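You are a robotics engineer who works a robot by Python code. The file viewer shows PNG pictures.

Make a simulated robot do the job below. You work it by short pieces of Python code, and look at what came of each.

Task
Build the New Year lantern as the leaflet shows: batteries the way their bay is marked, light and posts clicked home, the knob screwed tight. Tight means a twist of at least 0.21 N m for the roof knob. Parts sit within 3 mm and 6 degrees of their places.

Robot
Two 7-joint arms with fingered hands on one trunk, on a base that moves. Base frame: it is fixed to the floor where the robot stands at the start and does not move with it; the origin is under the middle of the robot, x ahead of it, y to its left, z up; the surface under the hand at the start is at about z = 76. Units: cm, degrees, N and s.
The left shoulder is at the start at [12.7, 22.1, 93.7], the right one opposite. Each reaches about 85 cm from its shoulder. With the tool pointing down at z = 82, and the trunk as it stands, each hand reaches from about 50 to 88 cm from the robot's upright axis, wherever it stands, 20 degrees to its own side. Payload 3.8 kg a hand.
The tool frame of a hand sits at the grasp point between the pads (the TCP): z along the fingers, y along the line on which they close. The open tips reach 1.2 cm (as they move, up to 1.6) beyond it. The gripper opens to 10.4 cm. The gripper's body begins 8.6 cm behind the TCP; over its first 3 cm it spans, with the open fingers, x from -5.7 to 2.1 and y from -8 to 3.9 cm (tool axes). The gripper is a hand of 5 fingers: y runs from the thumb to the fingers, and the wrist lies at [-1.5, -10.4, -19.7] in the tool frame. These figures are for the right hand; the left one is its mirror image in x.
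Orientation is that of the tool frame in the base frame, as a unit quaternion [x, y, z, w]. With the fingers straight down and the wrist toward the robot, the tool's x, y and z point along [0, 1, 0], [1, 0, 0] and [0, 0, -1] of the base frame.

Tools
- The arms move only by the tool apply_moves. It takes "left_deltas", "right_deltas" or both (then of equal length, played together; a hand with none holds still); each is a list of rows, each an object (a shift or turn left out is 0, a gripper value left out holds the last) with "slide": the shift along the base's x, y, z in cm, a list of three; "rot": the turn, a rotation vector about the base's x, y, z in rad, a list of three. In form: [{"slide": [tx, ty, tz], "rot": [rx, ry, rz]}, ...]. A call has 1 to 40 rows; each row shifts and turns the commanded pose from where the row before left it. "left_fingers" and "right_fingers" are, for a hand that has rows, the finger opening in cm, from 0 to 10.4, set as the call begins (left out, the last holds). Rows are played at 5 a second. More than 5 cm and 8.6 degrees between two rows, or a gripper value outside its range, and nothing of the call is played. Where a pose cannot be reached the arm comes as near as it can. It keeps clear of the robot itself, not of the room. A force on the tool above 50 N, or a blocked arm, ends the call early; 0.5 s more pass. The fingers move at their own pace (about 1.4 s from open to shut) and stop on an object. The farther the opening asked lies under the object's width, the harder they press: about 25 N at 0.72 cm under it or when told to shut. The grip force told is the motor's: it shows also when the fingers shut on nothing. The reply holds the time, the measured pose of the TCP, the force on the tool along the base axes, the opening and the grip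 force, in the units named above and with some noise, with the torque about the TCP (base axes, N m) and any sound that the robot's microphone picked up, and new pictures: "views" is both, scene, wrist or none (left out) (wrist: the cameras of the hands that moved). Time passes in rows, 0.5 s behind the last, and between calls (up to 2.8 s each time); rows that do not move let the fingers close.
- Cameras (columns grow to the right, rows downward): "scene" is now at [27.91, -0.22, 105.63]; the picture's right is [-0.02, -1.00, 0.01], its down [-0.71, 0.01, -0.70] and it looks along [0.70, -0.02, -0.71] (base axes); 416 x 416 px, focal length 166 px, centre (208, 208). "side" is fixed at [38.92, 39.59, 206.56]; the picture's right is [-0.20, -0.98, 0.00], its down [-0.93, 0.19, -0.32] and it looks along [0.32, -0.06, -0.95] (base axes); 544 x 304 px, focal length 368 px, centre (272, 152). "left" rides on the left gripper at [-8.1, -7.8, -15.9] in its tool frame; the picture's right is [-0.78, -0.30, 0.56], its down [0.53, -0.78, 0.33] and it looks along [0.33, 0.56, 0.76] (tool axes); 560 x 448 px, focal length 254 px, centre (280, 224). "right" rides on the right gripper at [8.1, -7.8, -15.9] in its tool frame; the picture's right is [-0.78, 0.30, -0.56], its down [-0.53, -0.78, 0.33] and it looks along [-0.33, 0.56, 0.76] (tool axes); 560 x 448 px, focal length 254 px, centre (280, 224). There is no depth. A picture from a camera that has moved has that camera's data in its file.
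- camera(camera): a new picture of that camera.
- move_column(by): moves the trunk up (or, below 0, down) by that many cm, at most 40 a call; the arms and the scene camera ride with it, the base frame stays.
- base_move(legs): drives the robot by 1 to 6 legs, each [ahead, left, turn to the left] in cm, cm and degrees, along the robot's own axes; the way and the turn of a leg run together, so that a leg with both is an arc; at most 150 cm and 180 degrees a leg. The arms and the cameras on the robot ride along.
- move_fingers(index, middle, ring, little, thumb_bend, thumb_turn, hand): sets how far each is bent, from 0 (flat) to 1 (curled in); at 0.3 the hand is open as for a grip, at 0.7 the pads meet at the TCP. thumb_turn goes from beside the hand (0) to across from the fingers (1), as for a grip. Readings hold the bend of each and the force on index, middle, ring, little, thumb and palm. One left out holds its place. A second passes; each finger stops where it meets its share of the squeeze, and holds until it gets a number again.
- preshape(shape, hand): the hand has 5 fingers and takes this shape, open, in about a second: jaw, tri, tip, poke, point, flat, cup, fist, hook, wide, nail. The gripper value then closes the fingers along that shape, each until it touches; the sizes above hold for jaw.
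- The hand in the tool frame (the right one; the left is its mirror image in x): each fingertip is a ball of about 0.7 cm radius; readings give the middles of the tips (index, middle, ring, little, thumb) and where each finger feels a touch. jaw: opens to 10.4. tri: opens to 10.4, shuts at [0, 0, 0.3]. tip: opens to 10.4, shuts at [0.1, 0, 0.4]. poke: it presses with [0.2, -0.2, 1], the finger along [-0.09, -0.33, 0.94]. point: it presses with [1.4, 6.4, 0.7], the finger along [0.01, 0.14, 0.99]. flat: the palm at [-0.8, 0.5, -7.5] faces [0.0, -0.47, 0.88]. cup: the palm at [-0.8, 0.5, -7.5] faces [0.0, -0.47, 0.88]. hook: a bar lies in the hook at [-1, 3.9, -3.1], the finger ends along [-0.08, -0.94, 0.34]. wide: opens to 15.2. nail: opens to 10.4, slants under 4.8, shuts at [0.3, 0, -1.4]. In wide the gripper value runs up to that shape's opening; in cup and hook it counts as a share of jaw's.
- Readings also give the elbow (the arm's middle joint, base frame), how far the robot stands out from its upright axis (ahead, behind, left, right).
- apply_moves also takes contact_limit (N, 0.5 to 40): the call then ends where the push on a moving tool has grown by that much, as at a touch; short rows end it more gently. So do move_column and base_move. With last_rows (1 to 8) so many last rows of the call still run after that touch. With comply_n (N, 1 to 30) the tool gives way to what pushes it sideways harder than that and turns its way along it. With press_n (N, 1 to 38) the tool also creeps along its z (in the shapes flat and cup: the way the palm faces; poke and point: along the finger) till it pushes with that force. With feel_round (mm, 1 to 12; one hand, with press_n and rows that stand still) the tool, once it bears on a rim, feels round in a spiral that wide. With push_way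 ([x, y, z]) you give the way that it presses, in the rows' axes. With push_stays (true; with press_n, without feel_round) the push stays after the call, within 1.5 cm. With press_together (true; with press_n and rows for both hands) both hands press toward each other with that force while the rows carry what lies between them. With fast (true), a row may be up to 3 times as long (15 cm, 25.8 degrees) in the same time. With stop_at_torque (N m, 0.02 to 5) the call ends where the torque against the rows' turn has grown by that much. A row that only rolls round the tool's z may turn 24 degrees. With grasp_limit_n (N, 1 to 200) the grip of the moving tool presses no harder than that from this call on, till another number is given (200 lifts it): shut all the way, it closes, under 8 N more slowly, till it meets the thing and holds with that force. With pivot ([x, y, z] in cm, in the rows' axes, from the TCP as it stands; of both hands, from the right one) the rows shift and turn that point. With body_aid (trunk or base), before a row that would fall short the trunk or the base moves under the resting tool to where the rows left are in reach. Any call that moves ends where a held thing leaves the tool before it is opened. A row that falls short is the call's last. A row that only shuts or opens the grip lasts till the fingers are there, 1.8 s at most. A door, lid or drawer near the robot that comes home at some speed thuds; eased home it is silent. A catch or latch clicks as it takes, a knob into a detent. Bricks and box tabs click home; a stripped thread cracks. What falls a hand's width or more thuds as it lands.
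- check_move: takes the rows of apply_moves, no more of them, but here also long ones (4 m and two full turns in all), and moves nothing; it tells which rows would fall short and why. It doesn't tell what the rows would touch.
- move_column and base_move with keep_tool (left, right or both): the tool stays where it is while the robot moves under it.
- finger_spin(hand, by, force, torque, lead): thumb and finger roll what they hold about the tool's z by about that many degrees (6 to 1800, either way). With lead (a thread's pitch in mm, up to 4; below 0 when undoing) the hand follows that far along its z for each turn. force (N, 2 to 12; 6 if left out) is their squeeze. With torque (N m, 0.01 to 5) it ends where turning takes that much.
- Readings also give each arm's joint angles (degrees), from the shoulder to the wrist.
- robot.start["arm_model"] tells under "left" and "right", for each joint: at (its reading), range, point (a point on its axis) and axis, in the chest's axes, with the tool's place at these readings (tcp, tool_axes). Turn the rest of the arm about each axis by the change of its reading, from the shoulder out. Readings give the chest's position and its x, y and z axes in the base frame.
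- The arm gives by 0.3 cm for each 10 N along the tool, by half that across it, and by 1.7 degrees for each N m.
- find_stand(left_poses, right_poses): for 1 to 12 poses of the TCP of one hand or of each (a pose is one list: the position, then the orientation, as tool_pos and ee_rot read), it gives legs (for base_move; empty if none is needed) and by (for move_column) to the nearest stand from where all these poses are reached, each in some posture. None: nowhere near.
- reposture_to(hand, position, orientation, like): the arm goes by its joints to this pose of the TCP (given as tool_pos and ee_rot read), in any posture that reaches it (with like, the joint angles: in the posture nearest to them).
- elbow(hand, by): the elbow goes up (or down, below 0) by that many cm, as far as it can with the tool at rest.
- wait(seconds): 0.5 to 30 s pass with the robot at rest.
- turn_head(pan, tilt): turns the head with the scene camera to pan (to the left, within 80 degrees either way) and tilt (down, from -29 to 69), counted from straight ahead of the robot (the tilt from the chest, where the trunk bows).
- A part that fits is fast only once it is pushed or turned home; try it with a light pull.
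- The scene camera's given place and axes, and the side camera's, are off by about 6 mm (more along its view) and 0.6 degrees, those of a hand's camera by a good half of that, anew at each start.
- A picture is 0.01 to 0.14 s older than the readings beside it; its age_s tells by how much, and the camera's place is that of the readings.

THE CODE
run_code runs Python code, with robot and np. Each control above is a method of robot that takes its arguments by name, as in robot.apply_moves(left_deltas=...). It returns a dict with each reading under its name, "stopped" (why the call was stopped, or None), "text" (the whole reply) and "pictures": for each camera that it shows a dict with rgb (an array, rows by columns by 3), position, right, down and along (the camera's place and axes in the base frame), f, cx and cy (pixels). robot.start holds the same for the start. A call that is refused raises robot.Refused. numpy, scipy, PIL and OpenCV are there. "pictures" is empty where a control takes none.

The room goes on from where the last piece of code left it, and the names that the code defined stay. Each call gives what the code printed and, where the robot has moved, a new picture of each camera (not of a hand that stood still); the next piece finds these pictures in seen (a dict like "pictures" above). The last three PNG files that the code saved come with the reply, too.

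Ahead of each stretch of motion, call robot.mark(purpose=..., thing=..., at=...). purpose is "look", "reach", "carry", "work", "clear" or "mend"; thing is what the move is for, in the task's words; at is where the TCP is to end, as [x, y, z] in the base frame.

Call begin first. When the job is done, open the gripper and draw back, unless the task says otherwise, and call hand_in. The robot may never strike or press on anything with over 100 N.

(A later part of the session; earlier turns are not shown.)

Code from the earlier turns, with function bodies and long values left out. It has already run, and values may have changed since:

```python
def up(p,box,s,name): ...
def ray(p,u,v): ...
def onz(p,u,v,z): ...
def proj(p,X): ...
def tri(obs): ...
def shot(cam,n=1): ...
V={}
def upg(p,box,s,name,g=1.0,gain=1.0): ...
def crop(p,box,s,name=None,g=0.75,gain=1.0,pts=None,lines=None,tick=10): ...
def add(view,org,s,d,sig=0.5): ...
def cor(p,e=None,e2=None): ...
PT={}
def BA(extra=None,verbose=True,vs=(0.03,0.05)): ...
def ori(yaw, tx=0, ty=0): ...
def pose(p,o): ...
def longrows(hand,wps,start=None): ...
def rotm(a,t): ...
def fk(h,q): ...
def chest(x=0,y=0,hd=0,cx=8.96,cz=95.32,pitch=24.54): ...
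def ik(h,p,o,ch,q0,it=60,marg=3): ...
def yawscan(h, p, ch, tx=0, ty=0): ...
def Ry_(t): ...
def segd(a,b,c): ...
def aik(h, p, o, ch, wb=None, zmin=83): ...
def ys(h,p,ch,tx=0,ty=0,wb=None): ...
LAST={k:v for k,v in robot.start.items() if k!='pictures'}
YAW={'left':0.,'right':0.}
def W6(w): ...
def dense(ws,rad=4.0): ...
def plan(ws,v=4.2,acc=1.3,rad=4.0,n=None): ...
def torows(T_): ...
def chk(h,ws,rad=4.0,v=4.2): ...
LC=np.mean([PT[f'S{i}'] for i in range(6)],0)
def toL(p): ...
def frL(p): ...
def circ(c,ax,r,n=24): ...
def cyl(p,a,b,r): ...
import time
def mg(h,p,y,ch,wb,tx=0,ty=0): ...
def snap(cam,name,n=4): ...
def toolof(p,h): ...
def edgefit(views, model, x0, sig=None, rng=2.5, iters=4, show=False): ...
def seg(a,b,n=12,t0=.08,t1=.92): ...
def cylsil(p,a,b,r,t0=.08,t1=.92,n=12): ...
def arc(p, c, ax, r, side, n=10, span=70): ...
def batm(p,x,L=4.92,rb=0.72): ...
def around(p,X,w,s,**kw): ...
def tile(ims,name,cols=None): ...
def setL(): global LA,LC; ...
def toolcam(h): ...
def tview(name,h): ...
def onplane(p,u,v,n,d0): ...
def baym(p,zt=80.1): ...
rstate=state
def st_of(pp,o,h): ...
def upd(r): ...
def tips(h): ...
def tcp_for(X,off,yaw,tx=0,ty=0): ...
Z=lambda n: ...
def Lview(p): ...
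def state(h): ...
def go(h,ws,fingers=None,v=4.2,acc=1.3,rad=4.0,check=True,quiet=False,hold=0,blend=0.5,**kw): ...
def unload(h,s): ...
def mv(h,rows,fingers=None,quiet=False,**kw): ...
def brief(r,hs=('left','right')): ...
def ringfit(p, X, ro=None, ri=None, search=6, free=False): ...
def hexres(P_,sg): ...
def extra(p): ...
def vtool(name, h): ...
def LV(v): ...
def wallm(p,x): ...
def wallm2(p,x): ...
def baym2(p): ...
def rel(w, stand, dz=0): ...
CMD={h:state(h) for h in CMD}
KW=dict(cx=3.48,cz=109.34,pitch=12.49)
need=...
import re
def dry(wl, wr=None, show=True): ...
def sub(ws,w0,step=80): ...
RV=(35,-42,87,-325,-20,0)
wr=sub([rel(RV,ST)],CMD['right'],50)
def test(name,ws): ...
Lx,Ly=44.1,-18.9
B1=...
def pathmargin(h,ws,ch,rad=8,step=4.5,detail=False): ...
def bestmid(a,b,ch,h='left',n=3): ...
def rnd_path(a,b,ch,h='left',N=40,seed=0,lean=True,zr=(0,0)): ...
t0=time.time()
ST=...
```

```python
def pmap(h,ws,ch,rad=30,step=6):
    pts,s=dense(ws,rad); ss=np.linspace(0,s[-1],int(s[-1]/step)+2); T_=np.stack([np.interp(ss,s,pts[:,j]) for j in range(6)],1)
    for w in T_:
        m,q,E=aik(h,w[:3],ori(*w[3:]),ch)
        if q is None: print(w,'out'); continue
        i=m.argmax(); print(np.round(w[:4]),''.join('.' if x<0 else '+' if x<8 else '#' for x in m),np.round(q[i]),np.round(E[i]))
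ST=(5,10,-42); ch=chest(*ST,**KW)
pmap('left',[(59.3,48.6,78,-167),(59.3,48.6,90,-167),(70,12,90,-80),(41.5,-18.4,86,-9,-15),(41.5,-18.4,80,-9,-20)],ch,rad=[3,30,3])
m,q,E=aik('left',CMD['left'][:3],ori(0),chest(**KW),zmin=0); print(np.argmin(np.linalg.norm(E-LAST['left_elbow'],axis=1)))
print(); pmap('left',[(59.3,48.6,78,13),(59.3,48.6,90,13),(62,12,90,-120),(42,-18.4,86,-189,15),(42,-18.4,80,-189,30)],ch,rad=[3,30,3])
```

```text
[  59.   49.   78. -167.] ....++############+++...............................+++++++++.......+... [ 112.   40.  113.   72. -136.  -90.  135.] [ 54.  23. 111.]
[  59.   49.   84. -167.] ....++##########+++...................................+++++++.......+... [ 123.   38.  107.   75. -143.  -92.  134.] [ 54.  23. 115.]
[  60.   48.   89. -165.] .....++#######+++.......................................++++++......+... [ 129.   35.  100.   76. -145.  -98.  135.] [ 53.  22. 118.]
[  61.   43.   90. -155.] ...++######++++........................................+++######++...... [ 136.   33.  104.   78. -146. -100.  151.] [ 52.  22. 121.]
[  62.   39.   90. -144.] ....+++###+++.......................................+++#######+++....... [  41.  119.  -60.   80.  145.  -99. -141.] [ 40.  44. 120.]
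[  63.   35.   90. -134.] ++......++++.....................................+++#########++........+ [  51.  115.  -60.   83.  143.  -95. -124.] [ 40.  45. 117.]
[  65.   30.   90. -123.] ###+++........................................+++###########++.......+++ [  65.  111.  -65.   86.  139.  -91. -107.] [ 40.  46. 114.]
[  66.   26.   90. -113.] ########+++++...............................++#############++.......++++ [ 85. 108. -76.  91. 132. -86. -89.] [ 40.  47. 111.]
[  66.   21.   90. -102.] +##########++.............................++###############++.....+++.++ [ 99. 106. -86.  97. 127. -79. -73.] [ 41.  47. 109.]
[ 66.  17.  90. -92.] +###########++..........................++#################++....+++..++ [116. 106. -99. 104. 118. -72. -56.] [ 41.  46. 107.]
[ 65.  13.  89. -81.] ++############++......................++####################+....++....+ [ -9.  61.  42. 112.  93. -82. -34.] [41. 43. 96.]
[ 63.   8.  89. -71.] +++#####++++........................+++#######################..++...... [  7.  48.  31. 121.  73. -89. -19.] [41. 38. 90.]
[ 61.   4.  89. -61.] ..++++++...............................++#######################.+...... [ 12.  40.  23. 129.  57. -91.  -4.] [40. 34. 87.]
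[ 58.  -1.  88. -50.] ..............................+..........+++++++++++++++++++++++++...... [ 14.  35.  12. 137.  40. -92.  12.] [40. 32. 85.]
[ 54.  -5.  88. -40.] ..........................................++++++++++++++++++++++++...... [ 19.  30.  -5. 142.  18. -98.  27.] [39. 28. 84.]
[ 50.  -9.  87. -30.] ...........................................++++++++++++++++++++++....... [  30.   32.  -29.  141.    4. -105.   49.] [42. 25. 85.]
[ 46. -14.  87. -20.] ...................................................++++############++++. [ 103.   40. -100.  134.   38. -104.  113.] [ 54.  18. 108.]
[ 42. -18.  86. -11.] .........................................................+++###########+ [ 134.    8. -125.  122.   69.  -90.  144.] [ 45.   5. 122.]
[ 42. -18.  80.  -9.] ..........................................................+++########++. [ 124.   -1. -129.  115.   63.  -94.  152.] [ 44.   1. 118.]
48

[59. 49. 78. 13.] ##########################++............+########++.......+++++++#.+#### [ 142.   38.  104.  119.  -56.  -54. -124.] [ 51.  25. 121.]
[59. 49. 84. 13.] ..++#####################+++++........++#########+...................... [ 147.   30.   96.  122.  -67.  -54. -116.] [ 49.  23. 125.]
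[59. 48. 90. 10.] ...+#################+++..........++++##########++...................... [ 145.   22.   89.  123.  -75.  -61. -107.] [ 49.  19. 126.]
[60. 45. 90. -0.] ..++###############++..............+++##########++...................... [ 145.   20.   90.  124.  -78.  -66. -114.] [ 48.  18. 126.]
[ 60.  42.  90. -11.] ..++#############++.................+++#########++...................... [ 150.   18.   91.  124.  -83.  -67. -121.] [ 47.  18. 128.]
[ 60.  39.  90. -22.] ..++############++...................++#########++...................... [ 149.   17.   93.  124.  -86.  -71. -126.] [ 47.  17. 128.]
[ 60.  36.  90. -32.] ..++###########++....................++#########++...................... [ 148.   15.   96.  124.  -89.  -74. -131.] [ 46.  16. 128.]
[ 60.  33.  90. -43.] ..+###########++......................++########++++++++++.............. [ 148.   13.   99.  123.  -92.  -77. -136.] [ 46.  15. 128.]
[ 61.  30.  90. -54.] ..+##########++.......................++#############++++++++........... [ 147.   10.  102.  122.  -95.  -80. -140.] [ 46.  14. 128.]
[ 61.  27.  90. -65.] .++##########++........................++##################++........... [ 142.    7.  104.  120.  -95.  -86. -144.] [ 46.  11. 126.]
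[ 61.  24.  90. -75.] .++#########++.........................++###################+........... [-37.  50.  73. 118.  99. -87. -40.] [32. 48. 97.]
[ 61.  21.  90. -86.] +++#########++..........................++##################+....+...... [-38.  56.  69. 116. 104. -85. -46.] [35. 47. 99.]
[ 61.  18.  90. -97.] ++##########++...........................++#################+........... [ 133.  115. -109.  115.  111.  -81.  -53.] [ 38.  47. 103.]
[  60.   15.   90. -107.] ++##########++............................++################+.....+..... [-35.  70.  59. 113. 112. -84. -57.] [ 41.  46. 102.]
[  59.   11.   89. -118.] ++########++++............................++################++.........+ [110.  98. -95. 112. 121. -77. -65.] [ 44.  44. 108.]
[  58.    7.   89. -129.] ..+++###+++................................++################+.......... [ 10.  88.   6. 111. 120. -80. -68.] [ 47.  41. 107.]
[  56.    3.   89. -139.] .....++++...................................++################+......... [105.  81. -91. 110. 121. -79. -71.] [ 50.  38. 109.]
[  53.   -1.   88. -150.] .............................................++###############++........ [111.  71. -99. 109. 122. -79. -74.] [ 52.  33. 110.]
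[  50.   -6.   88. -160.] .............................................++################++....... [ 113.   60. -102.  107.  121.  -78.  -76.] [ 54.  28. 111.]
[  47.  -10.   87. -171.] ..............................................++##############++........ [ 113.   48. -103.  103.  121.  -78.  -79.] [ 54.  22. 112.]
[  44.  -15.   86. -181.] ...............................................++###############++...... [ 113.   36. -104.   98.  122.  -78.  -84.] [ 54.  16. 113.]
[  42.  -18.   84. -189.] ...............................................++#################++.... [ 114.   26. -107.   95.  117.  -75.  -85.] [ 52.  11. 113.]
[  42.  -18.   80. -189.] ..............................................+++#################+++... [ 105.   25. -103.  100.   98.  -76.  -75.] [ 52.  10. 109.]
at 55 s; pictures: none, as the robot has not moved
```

```python
def short(t):
    m=re.search(r'would fall short: row ([\d, ]+)\(row \d+: (.*?); short by ([\d.]+) cm and ([\d.]+) deg',t)
    return 'OK' if 'every row' in t else (f'rows {m.group(1)} {m.group(2)} {m.group(3)}cm {m.group(4)}deg' if m else t[:100])
def test(name,ws,ST,show=True):
    wr=sub([rel(RV,ST)],CMD['right'],70); w=sub([CMD['left']]+[rel(w,ST) for w in ws],CMD['left'],60); t=short(dry(w,wr,False))
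    if show: print('  ',name,len(w),t)
    return t
for ST in [(5,10,-42),(6,14,-48),(8,20,-50),(7,16,-45),(9,24,-55)]:
    print(ST)
    for k,mid in enumerate([[(69,25,90,-115),(67,3,90,-70),(55,-14,88,-25,-5)],[(72,25,90,-95),(70,0,90,-45),(56,-16,88,-15,-5)]]):
        test(f'b1-{k}',[(66,35,96,-90),(59.3,48.6,88,-167),(59.3,48.6,77.7,-167),(59.3,48.6,88,-167)]+mid+[(41.5,-18.4,84,-9,-20),(41.5,-18.4,80.2,-9,-20),(41.5,-18.4,84,-9,-20),(56,-14,90,-30),(70,15,96,-60),(73,45,92,-60)],ST)
    for nm,ws in dict(p9n=[(82,10,107,15),(60,-15,107,-9),(Lx-6.5,Ly+1,107,-9),(Lx-6.5,Ly+1,92,-9)],p9f=[(82,10,107,15),(Lx+6.5,Ly-1,107,-9),(Lx+6.5,Ly-1,92,-9)],p189n=[(68,15,107,-60),(Lx-6.5,Ly+1,107,-189),(Lx-6.5,Ly+1,92,-189)],p69=[(76,12,107,-30),(Lx-2.3,Ly+6,107,-69),(Lx-2.3,Ly+6,92,-69)],p129=[(68,10,107,-70),(Lx+4,Ly+5,107,-129),(Lx+4,Ly+5,92,-129)],p129b=[(68,10,107,-70),(Lx-4,Ly-5,107,-129),(Lx-4,Ly-5,92,-129)]).items():
        test(nm,[(83.3,45.1,97,78),(83.3,45.1,89,78),(83.3,45.1,97,78)]+ws,ST)
```

```text
(5, 10, -42)
   b1-0 15 OK
   b1-1 16 OK
   p9n 10 OK
   p9f 9 OK
   p189n 12 OK
   p69 9 OK
   p129 10 OK
   p129b 10 OK
(6, 14, -48)
   b1-0 15 OK
   b1-1 16 OK
   p9n 11 OK
   p9f 10 OK
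   p189n 13 OK
   p69 10 OK
   p129 11 OK
   p129b 11 OK
(8, 20, -50)
   b1-0 15 OK
   b1-1 16 OK
   p9n 11 OK
   p9f 10 OK
   p189n 13 OK
   p69 10 OK
   p129 11 OK
   p129b 11 OK
(7, 16, -45)
   b1-0 15 OK
   b1-1 16 OK
   p9n 11 OK
   p9f 10 OK
   p189n 13 OK
   p69 10 OK
   p129 11 OK
   p129b 11 OK
(9, 24, -55)
   b1-0 15 rows 2, 3, 4, 5, 6, 7, 8, 9, 10, 11, 12, 13, 14, 15  the arm is stretched 9.9cm 27.0deg
   b1-1 16 rows 2, 3, 4, 5, 6, 7, 8, 9, 10, 11, 12, 13, 14, 15, 16  the arm is stretched 9.9cm 27.0deg
   p9n 11 rows 10, 11  joint 2 at its end (1 is at the shoulder) 20.5cm 0.0deg
   p9f 10 rows 9, 10  joint 2 at its end (1 is at the shoulder) 8.6cm 5.0deg
   p189n 13 rows 2, 3, 4, 5, 6, 7, 8, 9, 10, 11, 12, 13  the arm is stretched 9.6cm 26.0deg
   p69 10 rows 2, 3, 4, 5, 6, 7, 8, 9, 10  the arm is stretched 9.6cm 26.0deg
   p129 11 rows 2, 3, 4, 5, 6, 7, 8, 9, 10, 11  the arm is stretched 9.6cm 26.0deg
   p129b 11 rows 2, 3, 4, 5, 6, 7, 8, 9, 10, 11  the arm is stretched 9.6cm 26.0deg
at 55 s; pictures: scene, side
```

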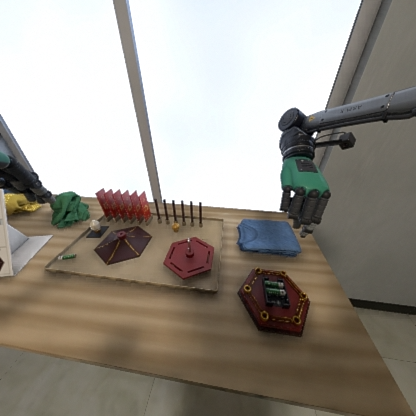

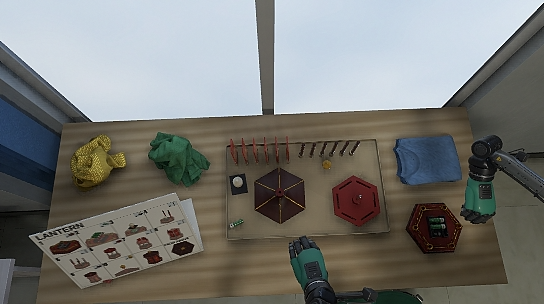

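```python
r=upd(robot.base_move(legs=[[0.0,15.8,-46.0]])); print(r['text'])
YAW['left']=rstate('left')[3]; YAW['right']=rstate('right')[3]
CMD={h:state(h) for h in CMD}; print(CMD)
for c in ('right','left','scene'): snap(c,c+'20')
allp=np.array(list(PT.values()))
tile([crop(cor(V[c+'20']),(0,0,560,448),1.6,pts=proj(cor(V[c+'20']),allp)) for c in ('right','left','scene')],'a.png',2)
```

```text
time: 57.6
left_tool_pos: [54.76, 5.03, 108.42]
left_ee_rot: [0.929, 0.371, -0.001, 0.002]
left_contact_force: [-1.1, -0.8, 0.7]
left_torque: [-0.01, 0.01, 0.03]
left_grip_width: 10.37
left_grip_force: 0.0
left_shape: jaw
left_bend: [0.3, 0.3, 0.3, 0.3, 0.3, 0.97]
left_finger forces: [0.0, 0.0, 0.1, 0.1, 0.1, 0.0]
left_fingertips: [[-0.61, 5.76, 0.32], [1.1, 5.95, 0.41], [2.77, 5.91, 0.0], [4.27, 5.75, -1.87], [0.0, -5.95, 0.23]]
left_joint angles: [65.7, 80.1, -9.0, 131.3, 87.8, -101.7, 43.4]
left_elbow: [51.95, 39.22, 107.54]
right_tool_pos: [22.67, -31.63, 102.0]
right_ee_rot: [-0.296, 0.949, 0.108, -0.023]
right_contact_force: [-0.1, -0.4, -0.2]
right_torque: [-0.01, 0.02, -0.02]
right_grip_width: 2.11
right_grip_force: 0.1
right_shape: tip
right_bend: [0.62, 0.93, 0.95, 0.96, 0.62, 1.0]
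right_finger forces: [0.1, 0.1, 0.0, 0.0, 0.1, 0.0]
right_fingertips: [[-0.01, 1.65, 0.39], [-0.85, -0.4, -4.7], [-2.59, -0.82, -5.62], [-3.62, -0.85, -6.29], [-0.02, -1.64, 0.25]]
right_joint angles: [146.2, 22.2, -146.6, 74.8, -11.5, 115.4, 35.4]
right_elbow: [2.69, -29.11, 126.08]
trunk travel left (down, up): [-16.9, 28.7]
robot x, y, heading: [5.96, 13.83, -46.5]
stands out: [64.8, 36.4, 58.2, 39.2]
chest position: [8.02, 11.26, 109.17]
chest axes: [[0.6732, -0.7077, -0.2146], [0.7245, 0.6893, -0.0006], [0.1483, -0.1551, 0.9767]]
head pan, tilt: [-1.3, 20.7]
{'right': array([  22.71,  -31.63,  102.08, -235.27,  -12.71,   -1.17]), 'left': array([ 54.67,   4.98, 108.43, -46.42,  -0.14,  -0.15])}
at 58 s; pictures: scene, right, left, side, a.png
```

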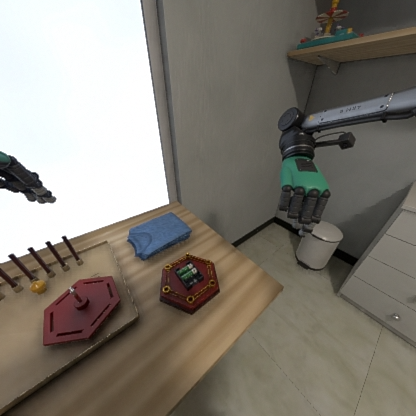

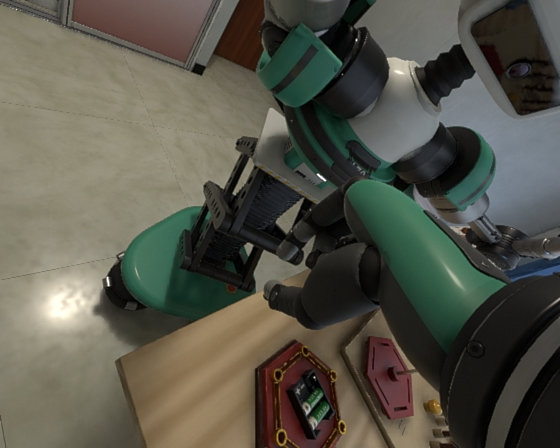

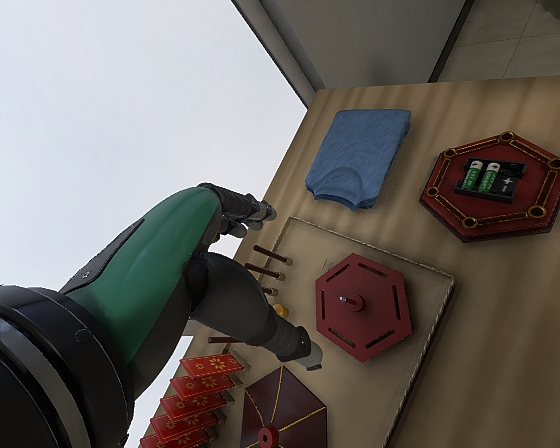

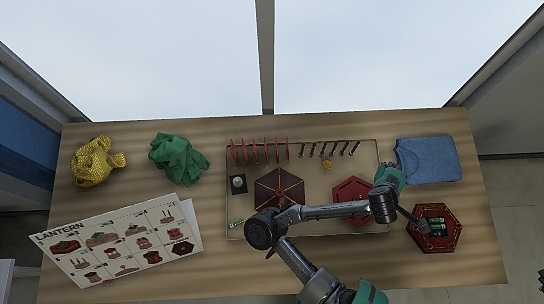

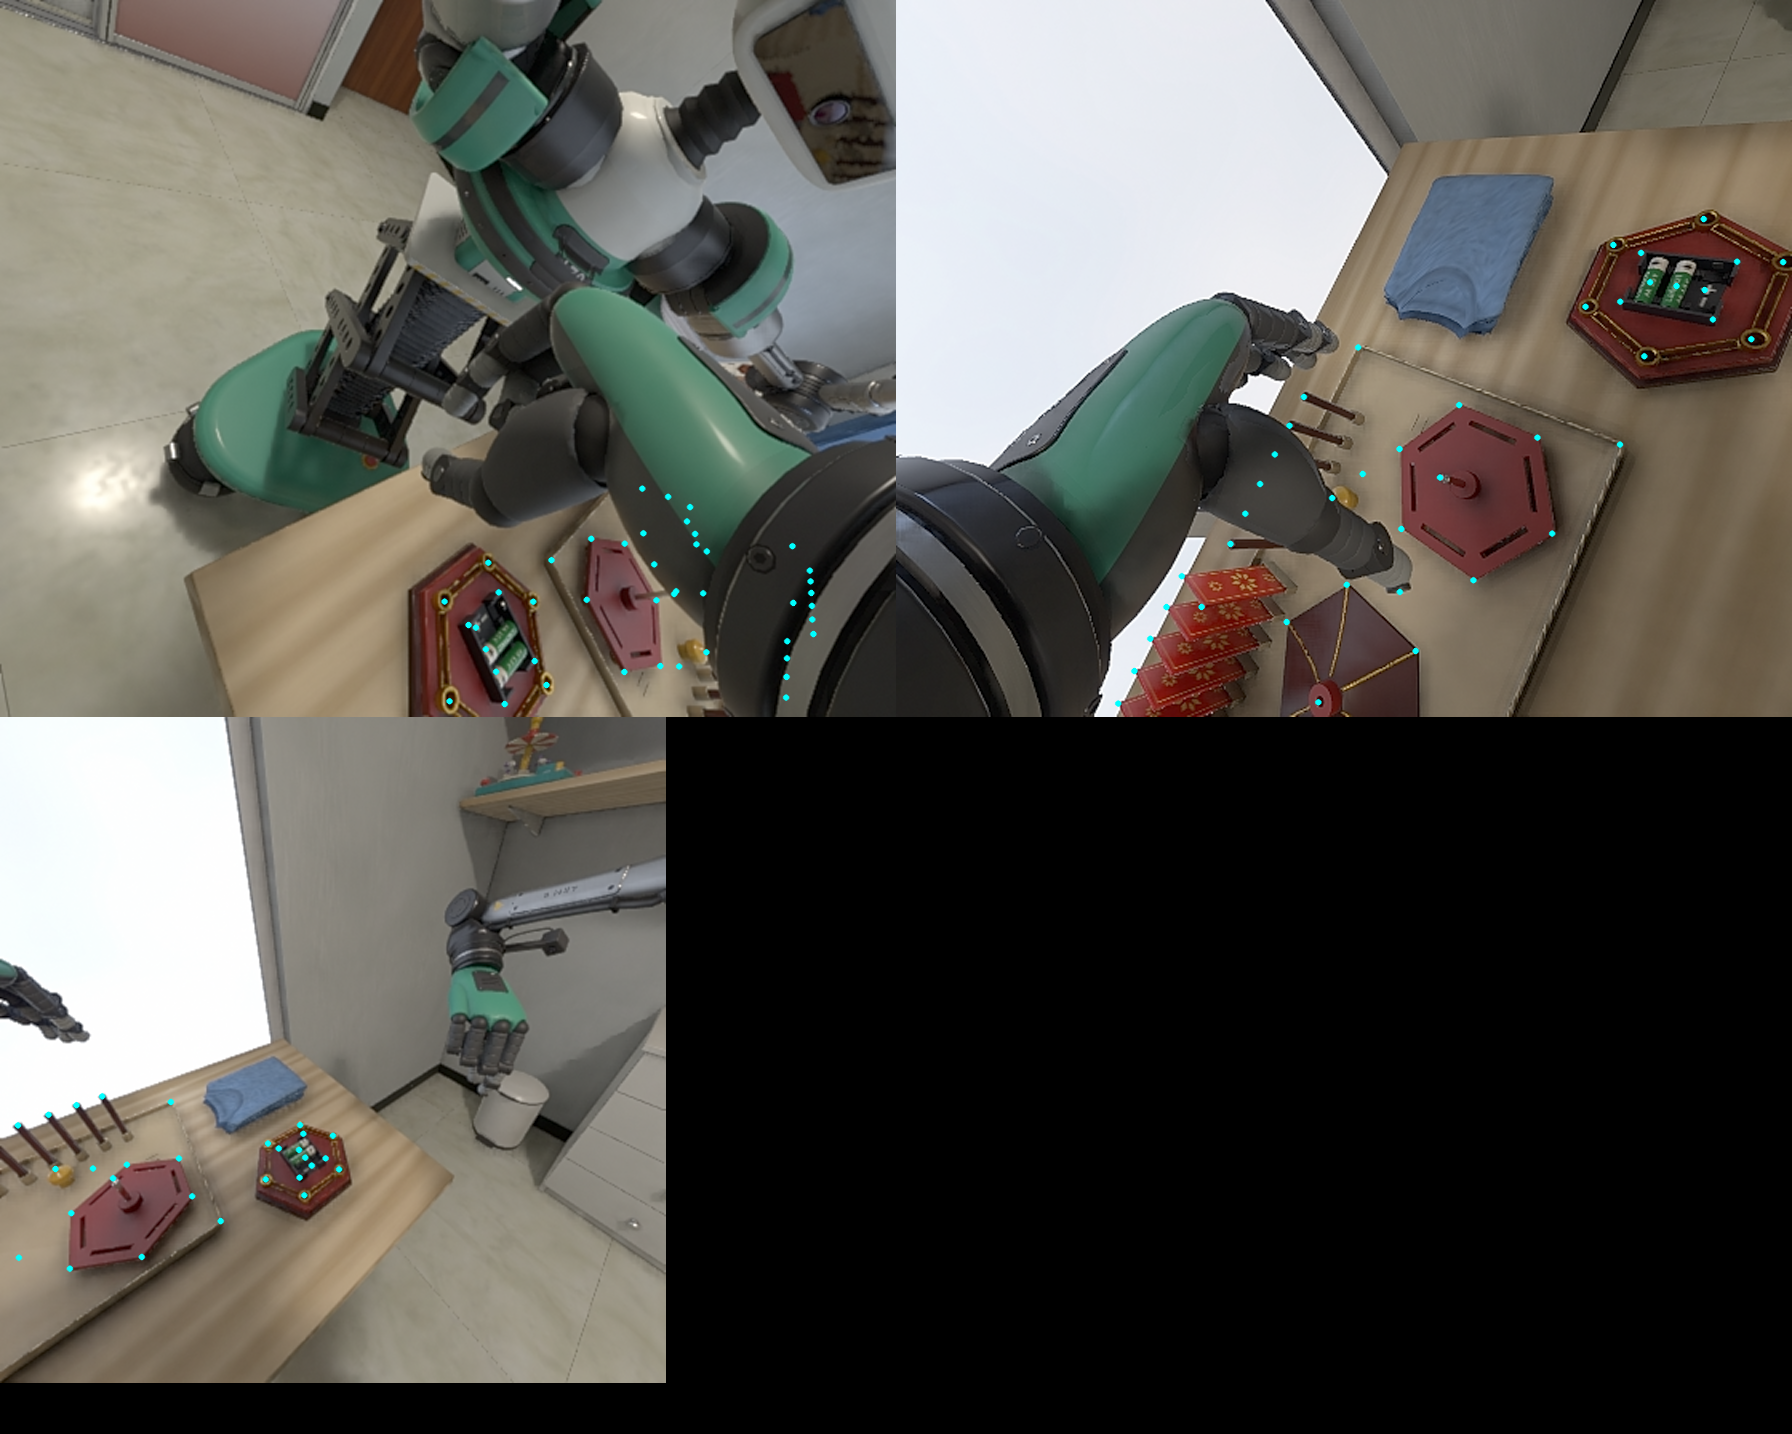

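```python
def camat(h,w):
    w=W6(w); o=ori(*w[3:]); t=toolcam(h); p=dict(t); p['position']=w[:3]+o.apply(t['position'])
    for k in ('right','down','along'): p[k]=o.apply(t[k])
    return p
ims=[]
for w in [(39,-37,83,-320,-45,0),(36,-36,83,-335,-45,0),(35,-35,83,-345,-40,0),(36,-37,83,-335,-40,-15)]:
    p=camat('right',w); p['f32']=V['right20']['f32']*0.5; print(w,p['position'],np.linalg.norm(p['position'][:2]-LC[:2]))
    Ls=[proj(p,circ([LC[0],LC[1],z],[0,0,1],10,12)) for z in (76,91,107)]+[proj(p,[PT[f'S{i}'],PT[f'S{i}']+[0,0,11.5]]) for i in range(6)]
    ims.append(crop(p,(0,0,560,448),1.2,lines=Ls))
    c=CMD['right']; chk('right',[np.r_[28,-38,95,(c[3]+w[3])/2,-25,0],w],rad=10)
tile(ims,'a.png',2)
```

```text
(39, -37, 83, -320, -45, 0) [ 20.46 -41.42  88.56] 32.74023199923007
13 rows: every row is in reach 
(36, -36, 83, -335, -45, 0) [ 16.94 -35.47  88.56] 31.892510083233795
15 rows: every row is in reach 
(35, -35, 83, -345, -40, 0) [ 16.86 -31.03  90.02] 29.894961756015835
16 rows: every row is in reach 
(36, -37, 83, -335, -40, -15) [ 17.42 -32.01  87.92] 29.80009305739364
15 rows: every row is in reach
at 58 s; pictures: scene, side, a.png
```

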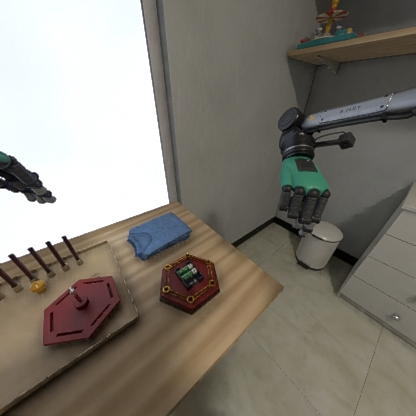

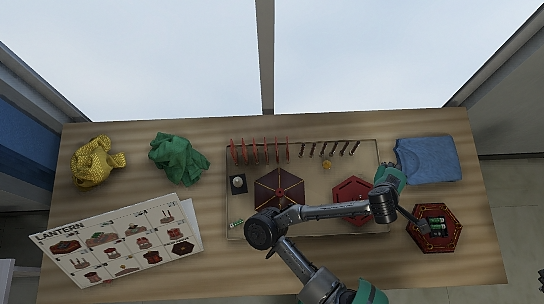

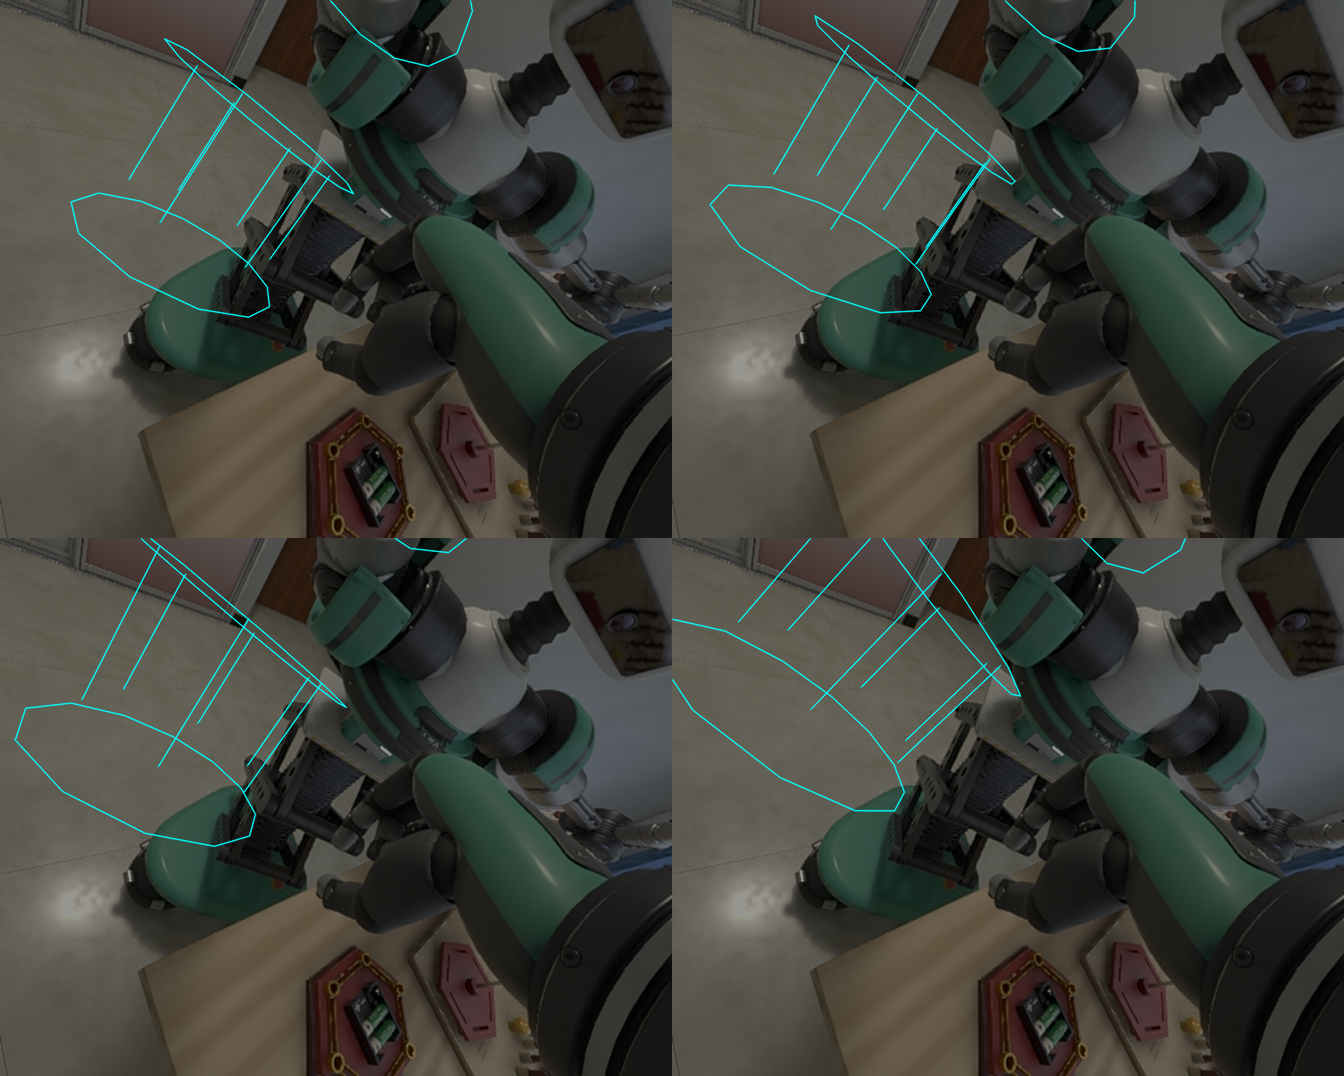

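```python
vs=[cor(V[k]) for k in ('left19','scene0','scene19','left0')]
xb1=edgefit(vs[:3],batm,[59.3,48.5,77.1,103.4],sig=[1,1,.02,10])
tile([around(p,xb1[:3],20,10,lines=batm(p,xb1)) for p in vs[:3]],'a.png')
def go2(wl,wr,fl=None,fr=None,v=4.2,rad=8,radl=None,hold=0,run=True,**kw):
    Tl=plan([CMD['left']]+[W6(w) for w in wl],v,1.3,radl or rad); Tr=plan([CMD['right']]+[W6(w) for w in wr],v,1.3,rad,n=len(Tl)-1)
    n=max(len(Tl),len(Tr))-1+hold; a={'left_deltas':(torows(Tl)+Z(n))[:n],'right_deltas':(torows(Tr)+Z(n))[:n]}
    t=robot.check_move(**a)['text']; print(n,short(t))
    if not run or 'fall short' in t: return
    if fl is not None: a['left_fingers']=float(fl)
    if fr is not None: a['right_fingers']=float(fr)
    YAW['left']=Tl[-1,3];YAW['right']=Tr[-1,3]
    r=upd(robot.apply_moves(**a,**kw))
    for h,T_ in (('left',Tl),('right',Tr)):
        CMD[h]=state(h) if r['stopped'] else T_[-1].copy(); print(h,'err',state(h)-CMD[h])
    brief(r); return r
g1=tcp_for([xb1[0],xb1[1],77.0],[-0.05,-0.12,0.80],xb1[3]+90-360,-2); print(g1)
wl=[(67,33,97,-100),np.r_[g1[:2],90,g1[3:]],g1+[0,0,3.5,0,0,0]]
wr=[(28,-38,95,-280,-25,0),(38,-36,83,-327,-45,0)]
go2(wl,wr,radl=[15,5],hold=2,run=False)
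```

```text
fit [59.21 48.32 77.32 98.51] med res 0.21 n 95
[  59.13   48.25   77.8  -171.49   -2.      0.  ]
25 OK
at 58 s; pictures: scene, side, a.png
```

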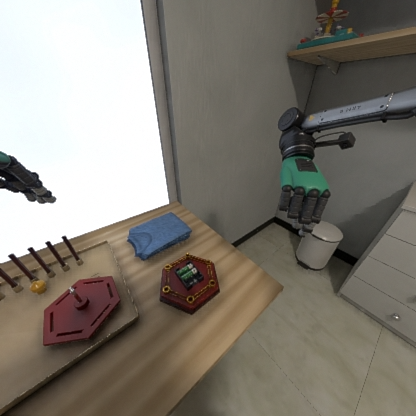

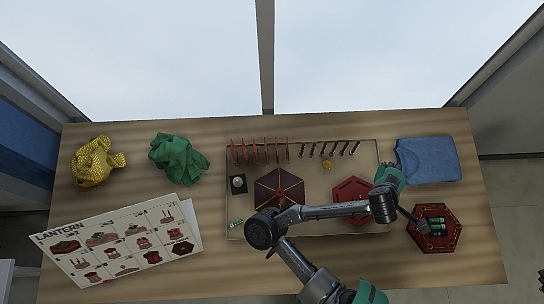

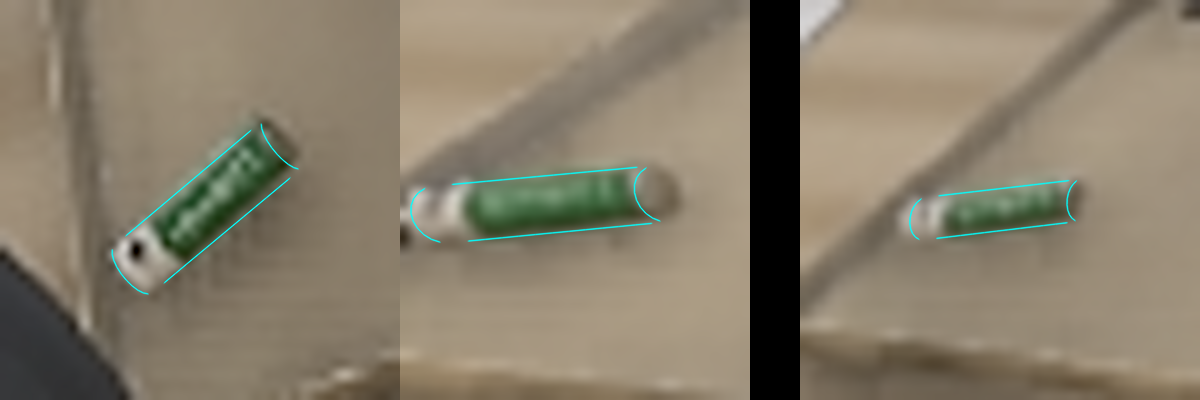

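```python
robot.mark(purpose='reach',thing='battery',at=[59.2,48.3,77.8])
r=upd(robot.preshape(shape='tip',hand='left'))
g1[3]=-169; wl=[(67,33,97,-100),np.r_[g1[:2],90,g1[3:]],g1+[0,0,4,0,0,0]]
r=go2(wl,wr,fl=2.6,radl=[15,5],hold=2); print(LAST['left_fingertips'])
p=snap('left','left21'); q=snap('right','right21')
crop(p,(0,0,560,448),2.5,'a.png',pts=np.vstack([proj(p,allp),proj(p,tips('left')[[0,4]])]),lines=batm(p,xb1));
```

```text
24 OK
left err [ 0.14 -0.04 -0.    0.31 -0.04  0.18]
right err [-0.14 -0.04  0.02  0.15  0.06 -0.04]
left [  59.26   48.21   81.8  -168.69   -2.04    0.18] F [0.2, -0.6, -1.0] mean [0.06, 0.06, 0.13] T [-0.01, -0.03, 0.0] w 2.64 g 0.0 ff [0.0, 0.0, 0.1, 0.0, 0.0, 0.1] 
   q [69.6, 117.5, -89.4, 81.1, 121.6, -102.2, -164.6] elb [39.96, 49.27, 114.11] touch None
right [  37.86  -36.04   83.02 -326.85  -44.94   -0.04] F [0.8, -0.6, 0.1] mean [0.23, 0.15, 0.19] T [-0.01, -0.01, -0.01] w 2.11 g 0.2 ff [0.1, 0.0, 0.0, 0.0, 0.0, 0.0] 
   q [97.9, 48.5, -115.9, 74.7, 16.5, 54.6, 59.9] elb [-5.16, -36.23, 105.48] touch None
t 64.2 stopped None 
[[-0.08, 2.0, 0.39], [0.93, -0.41, -4.6], [2.51, -0.68, -5.51], [3.55, -0.78, -6.08], [0.0, -2.06, 0.31]]
a.png origin 0 0 scale 2.5
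at 64 s; pictures: scene, right, left, side, a.png
```

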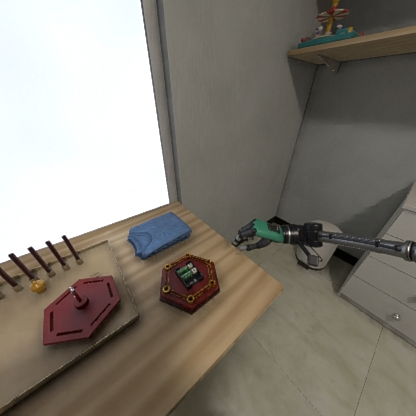

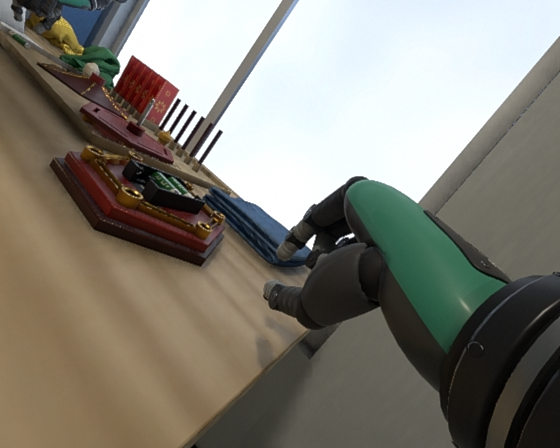

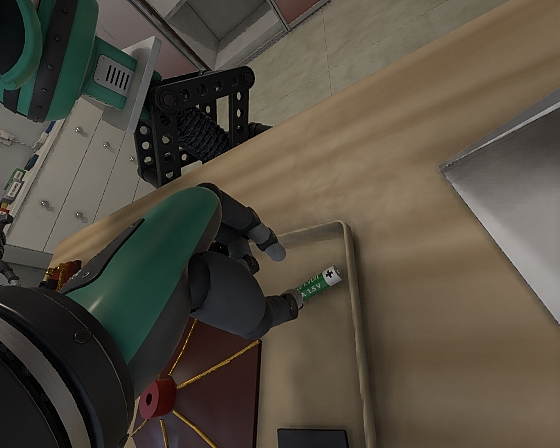

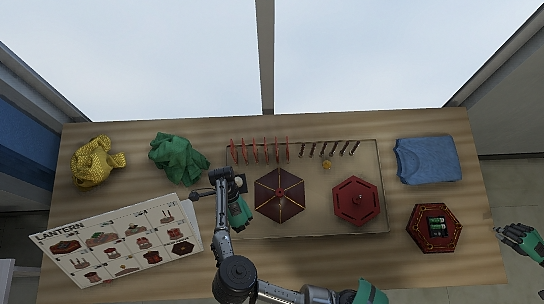

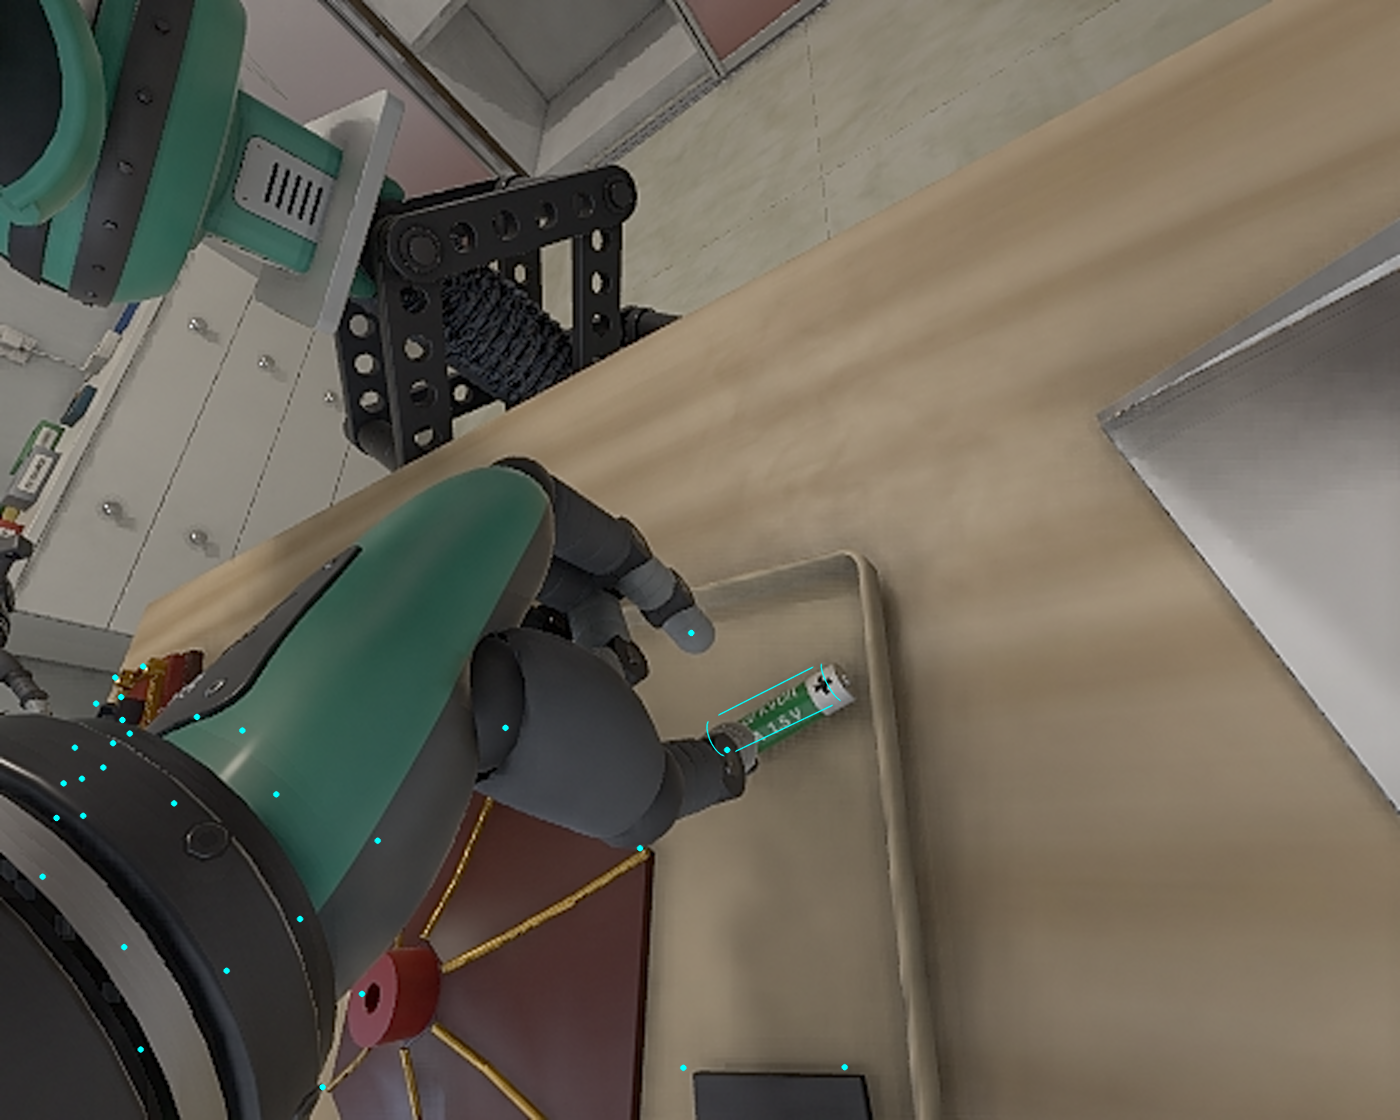

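```python
crop(cor(V['left21']),(110,220,380,448),5,'a.png')
crop(cor(V['left20']),(290,120,560,380),5,'b.png')
crop(cor(V['left20']),(130,230,340,448),6,'c.png');
```

```text
a.png origin 110 220 scale 5
b.png origin 290 120 scale 5
c.png origin 130 230 scale 6
at 64 s; pictures: a.png, b.png, c.png
```

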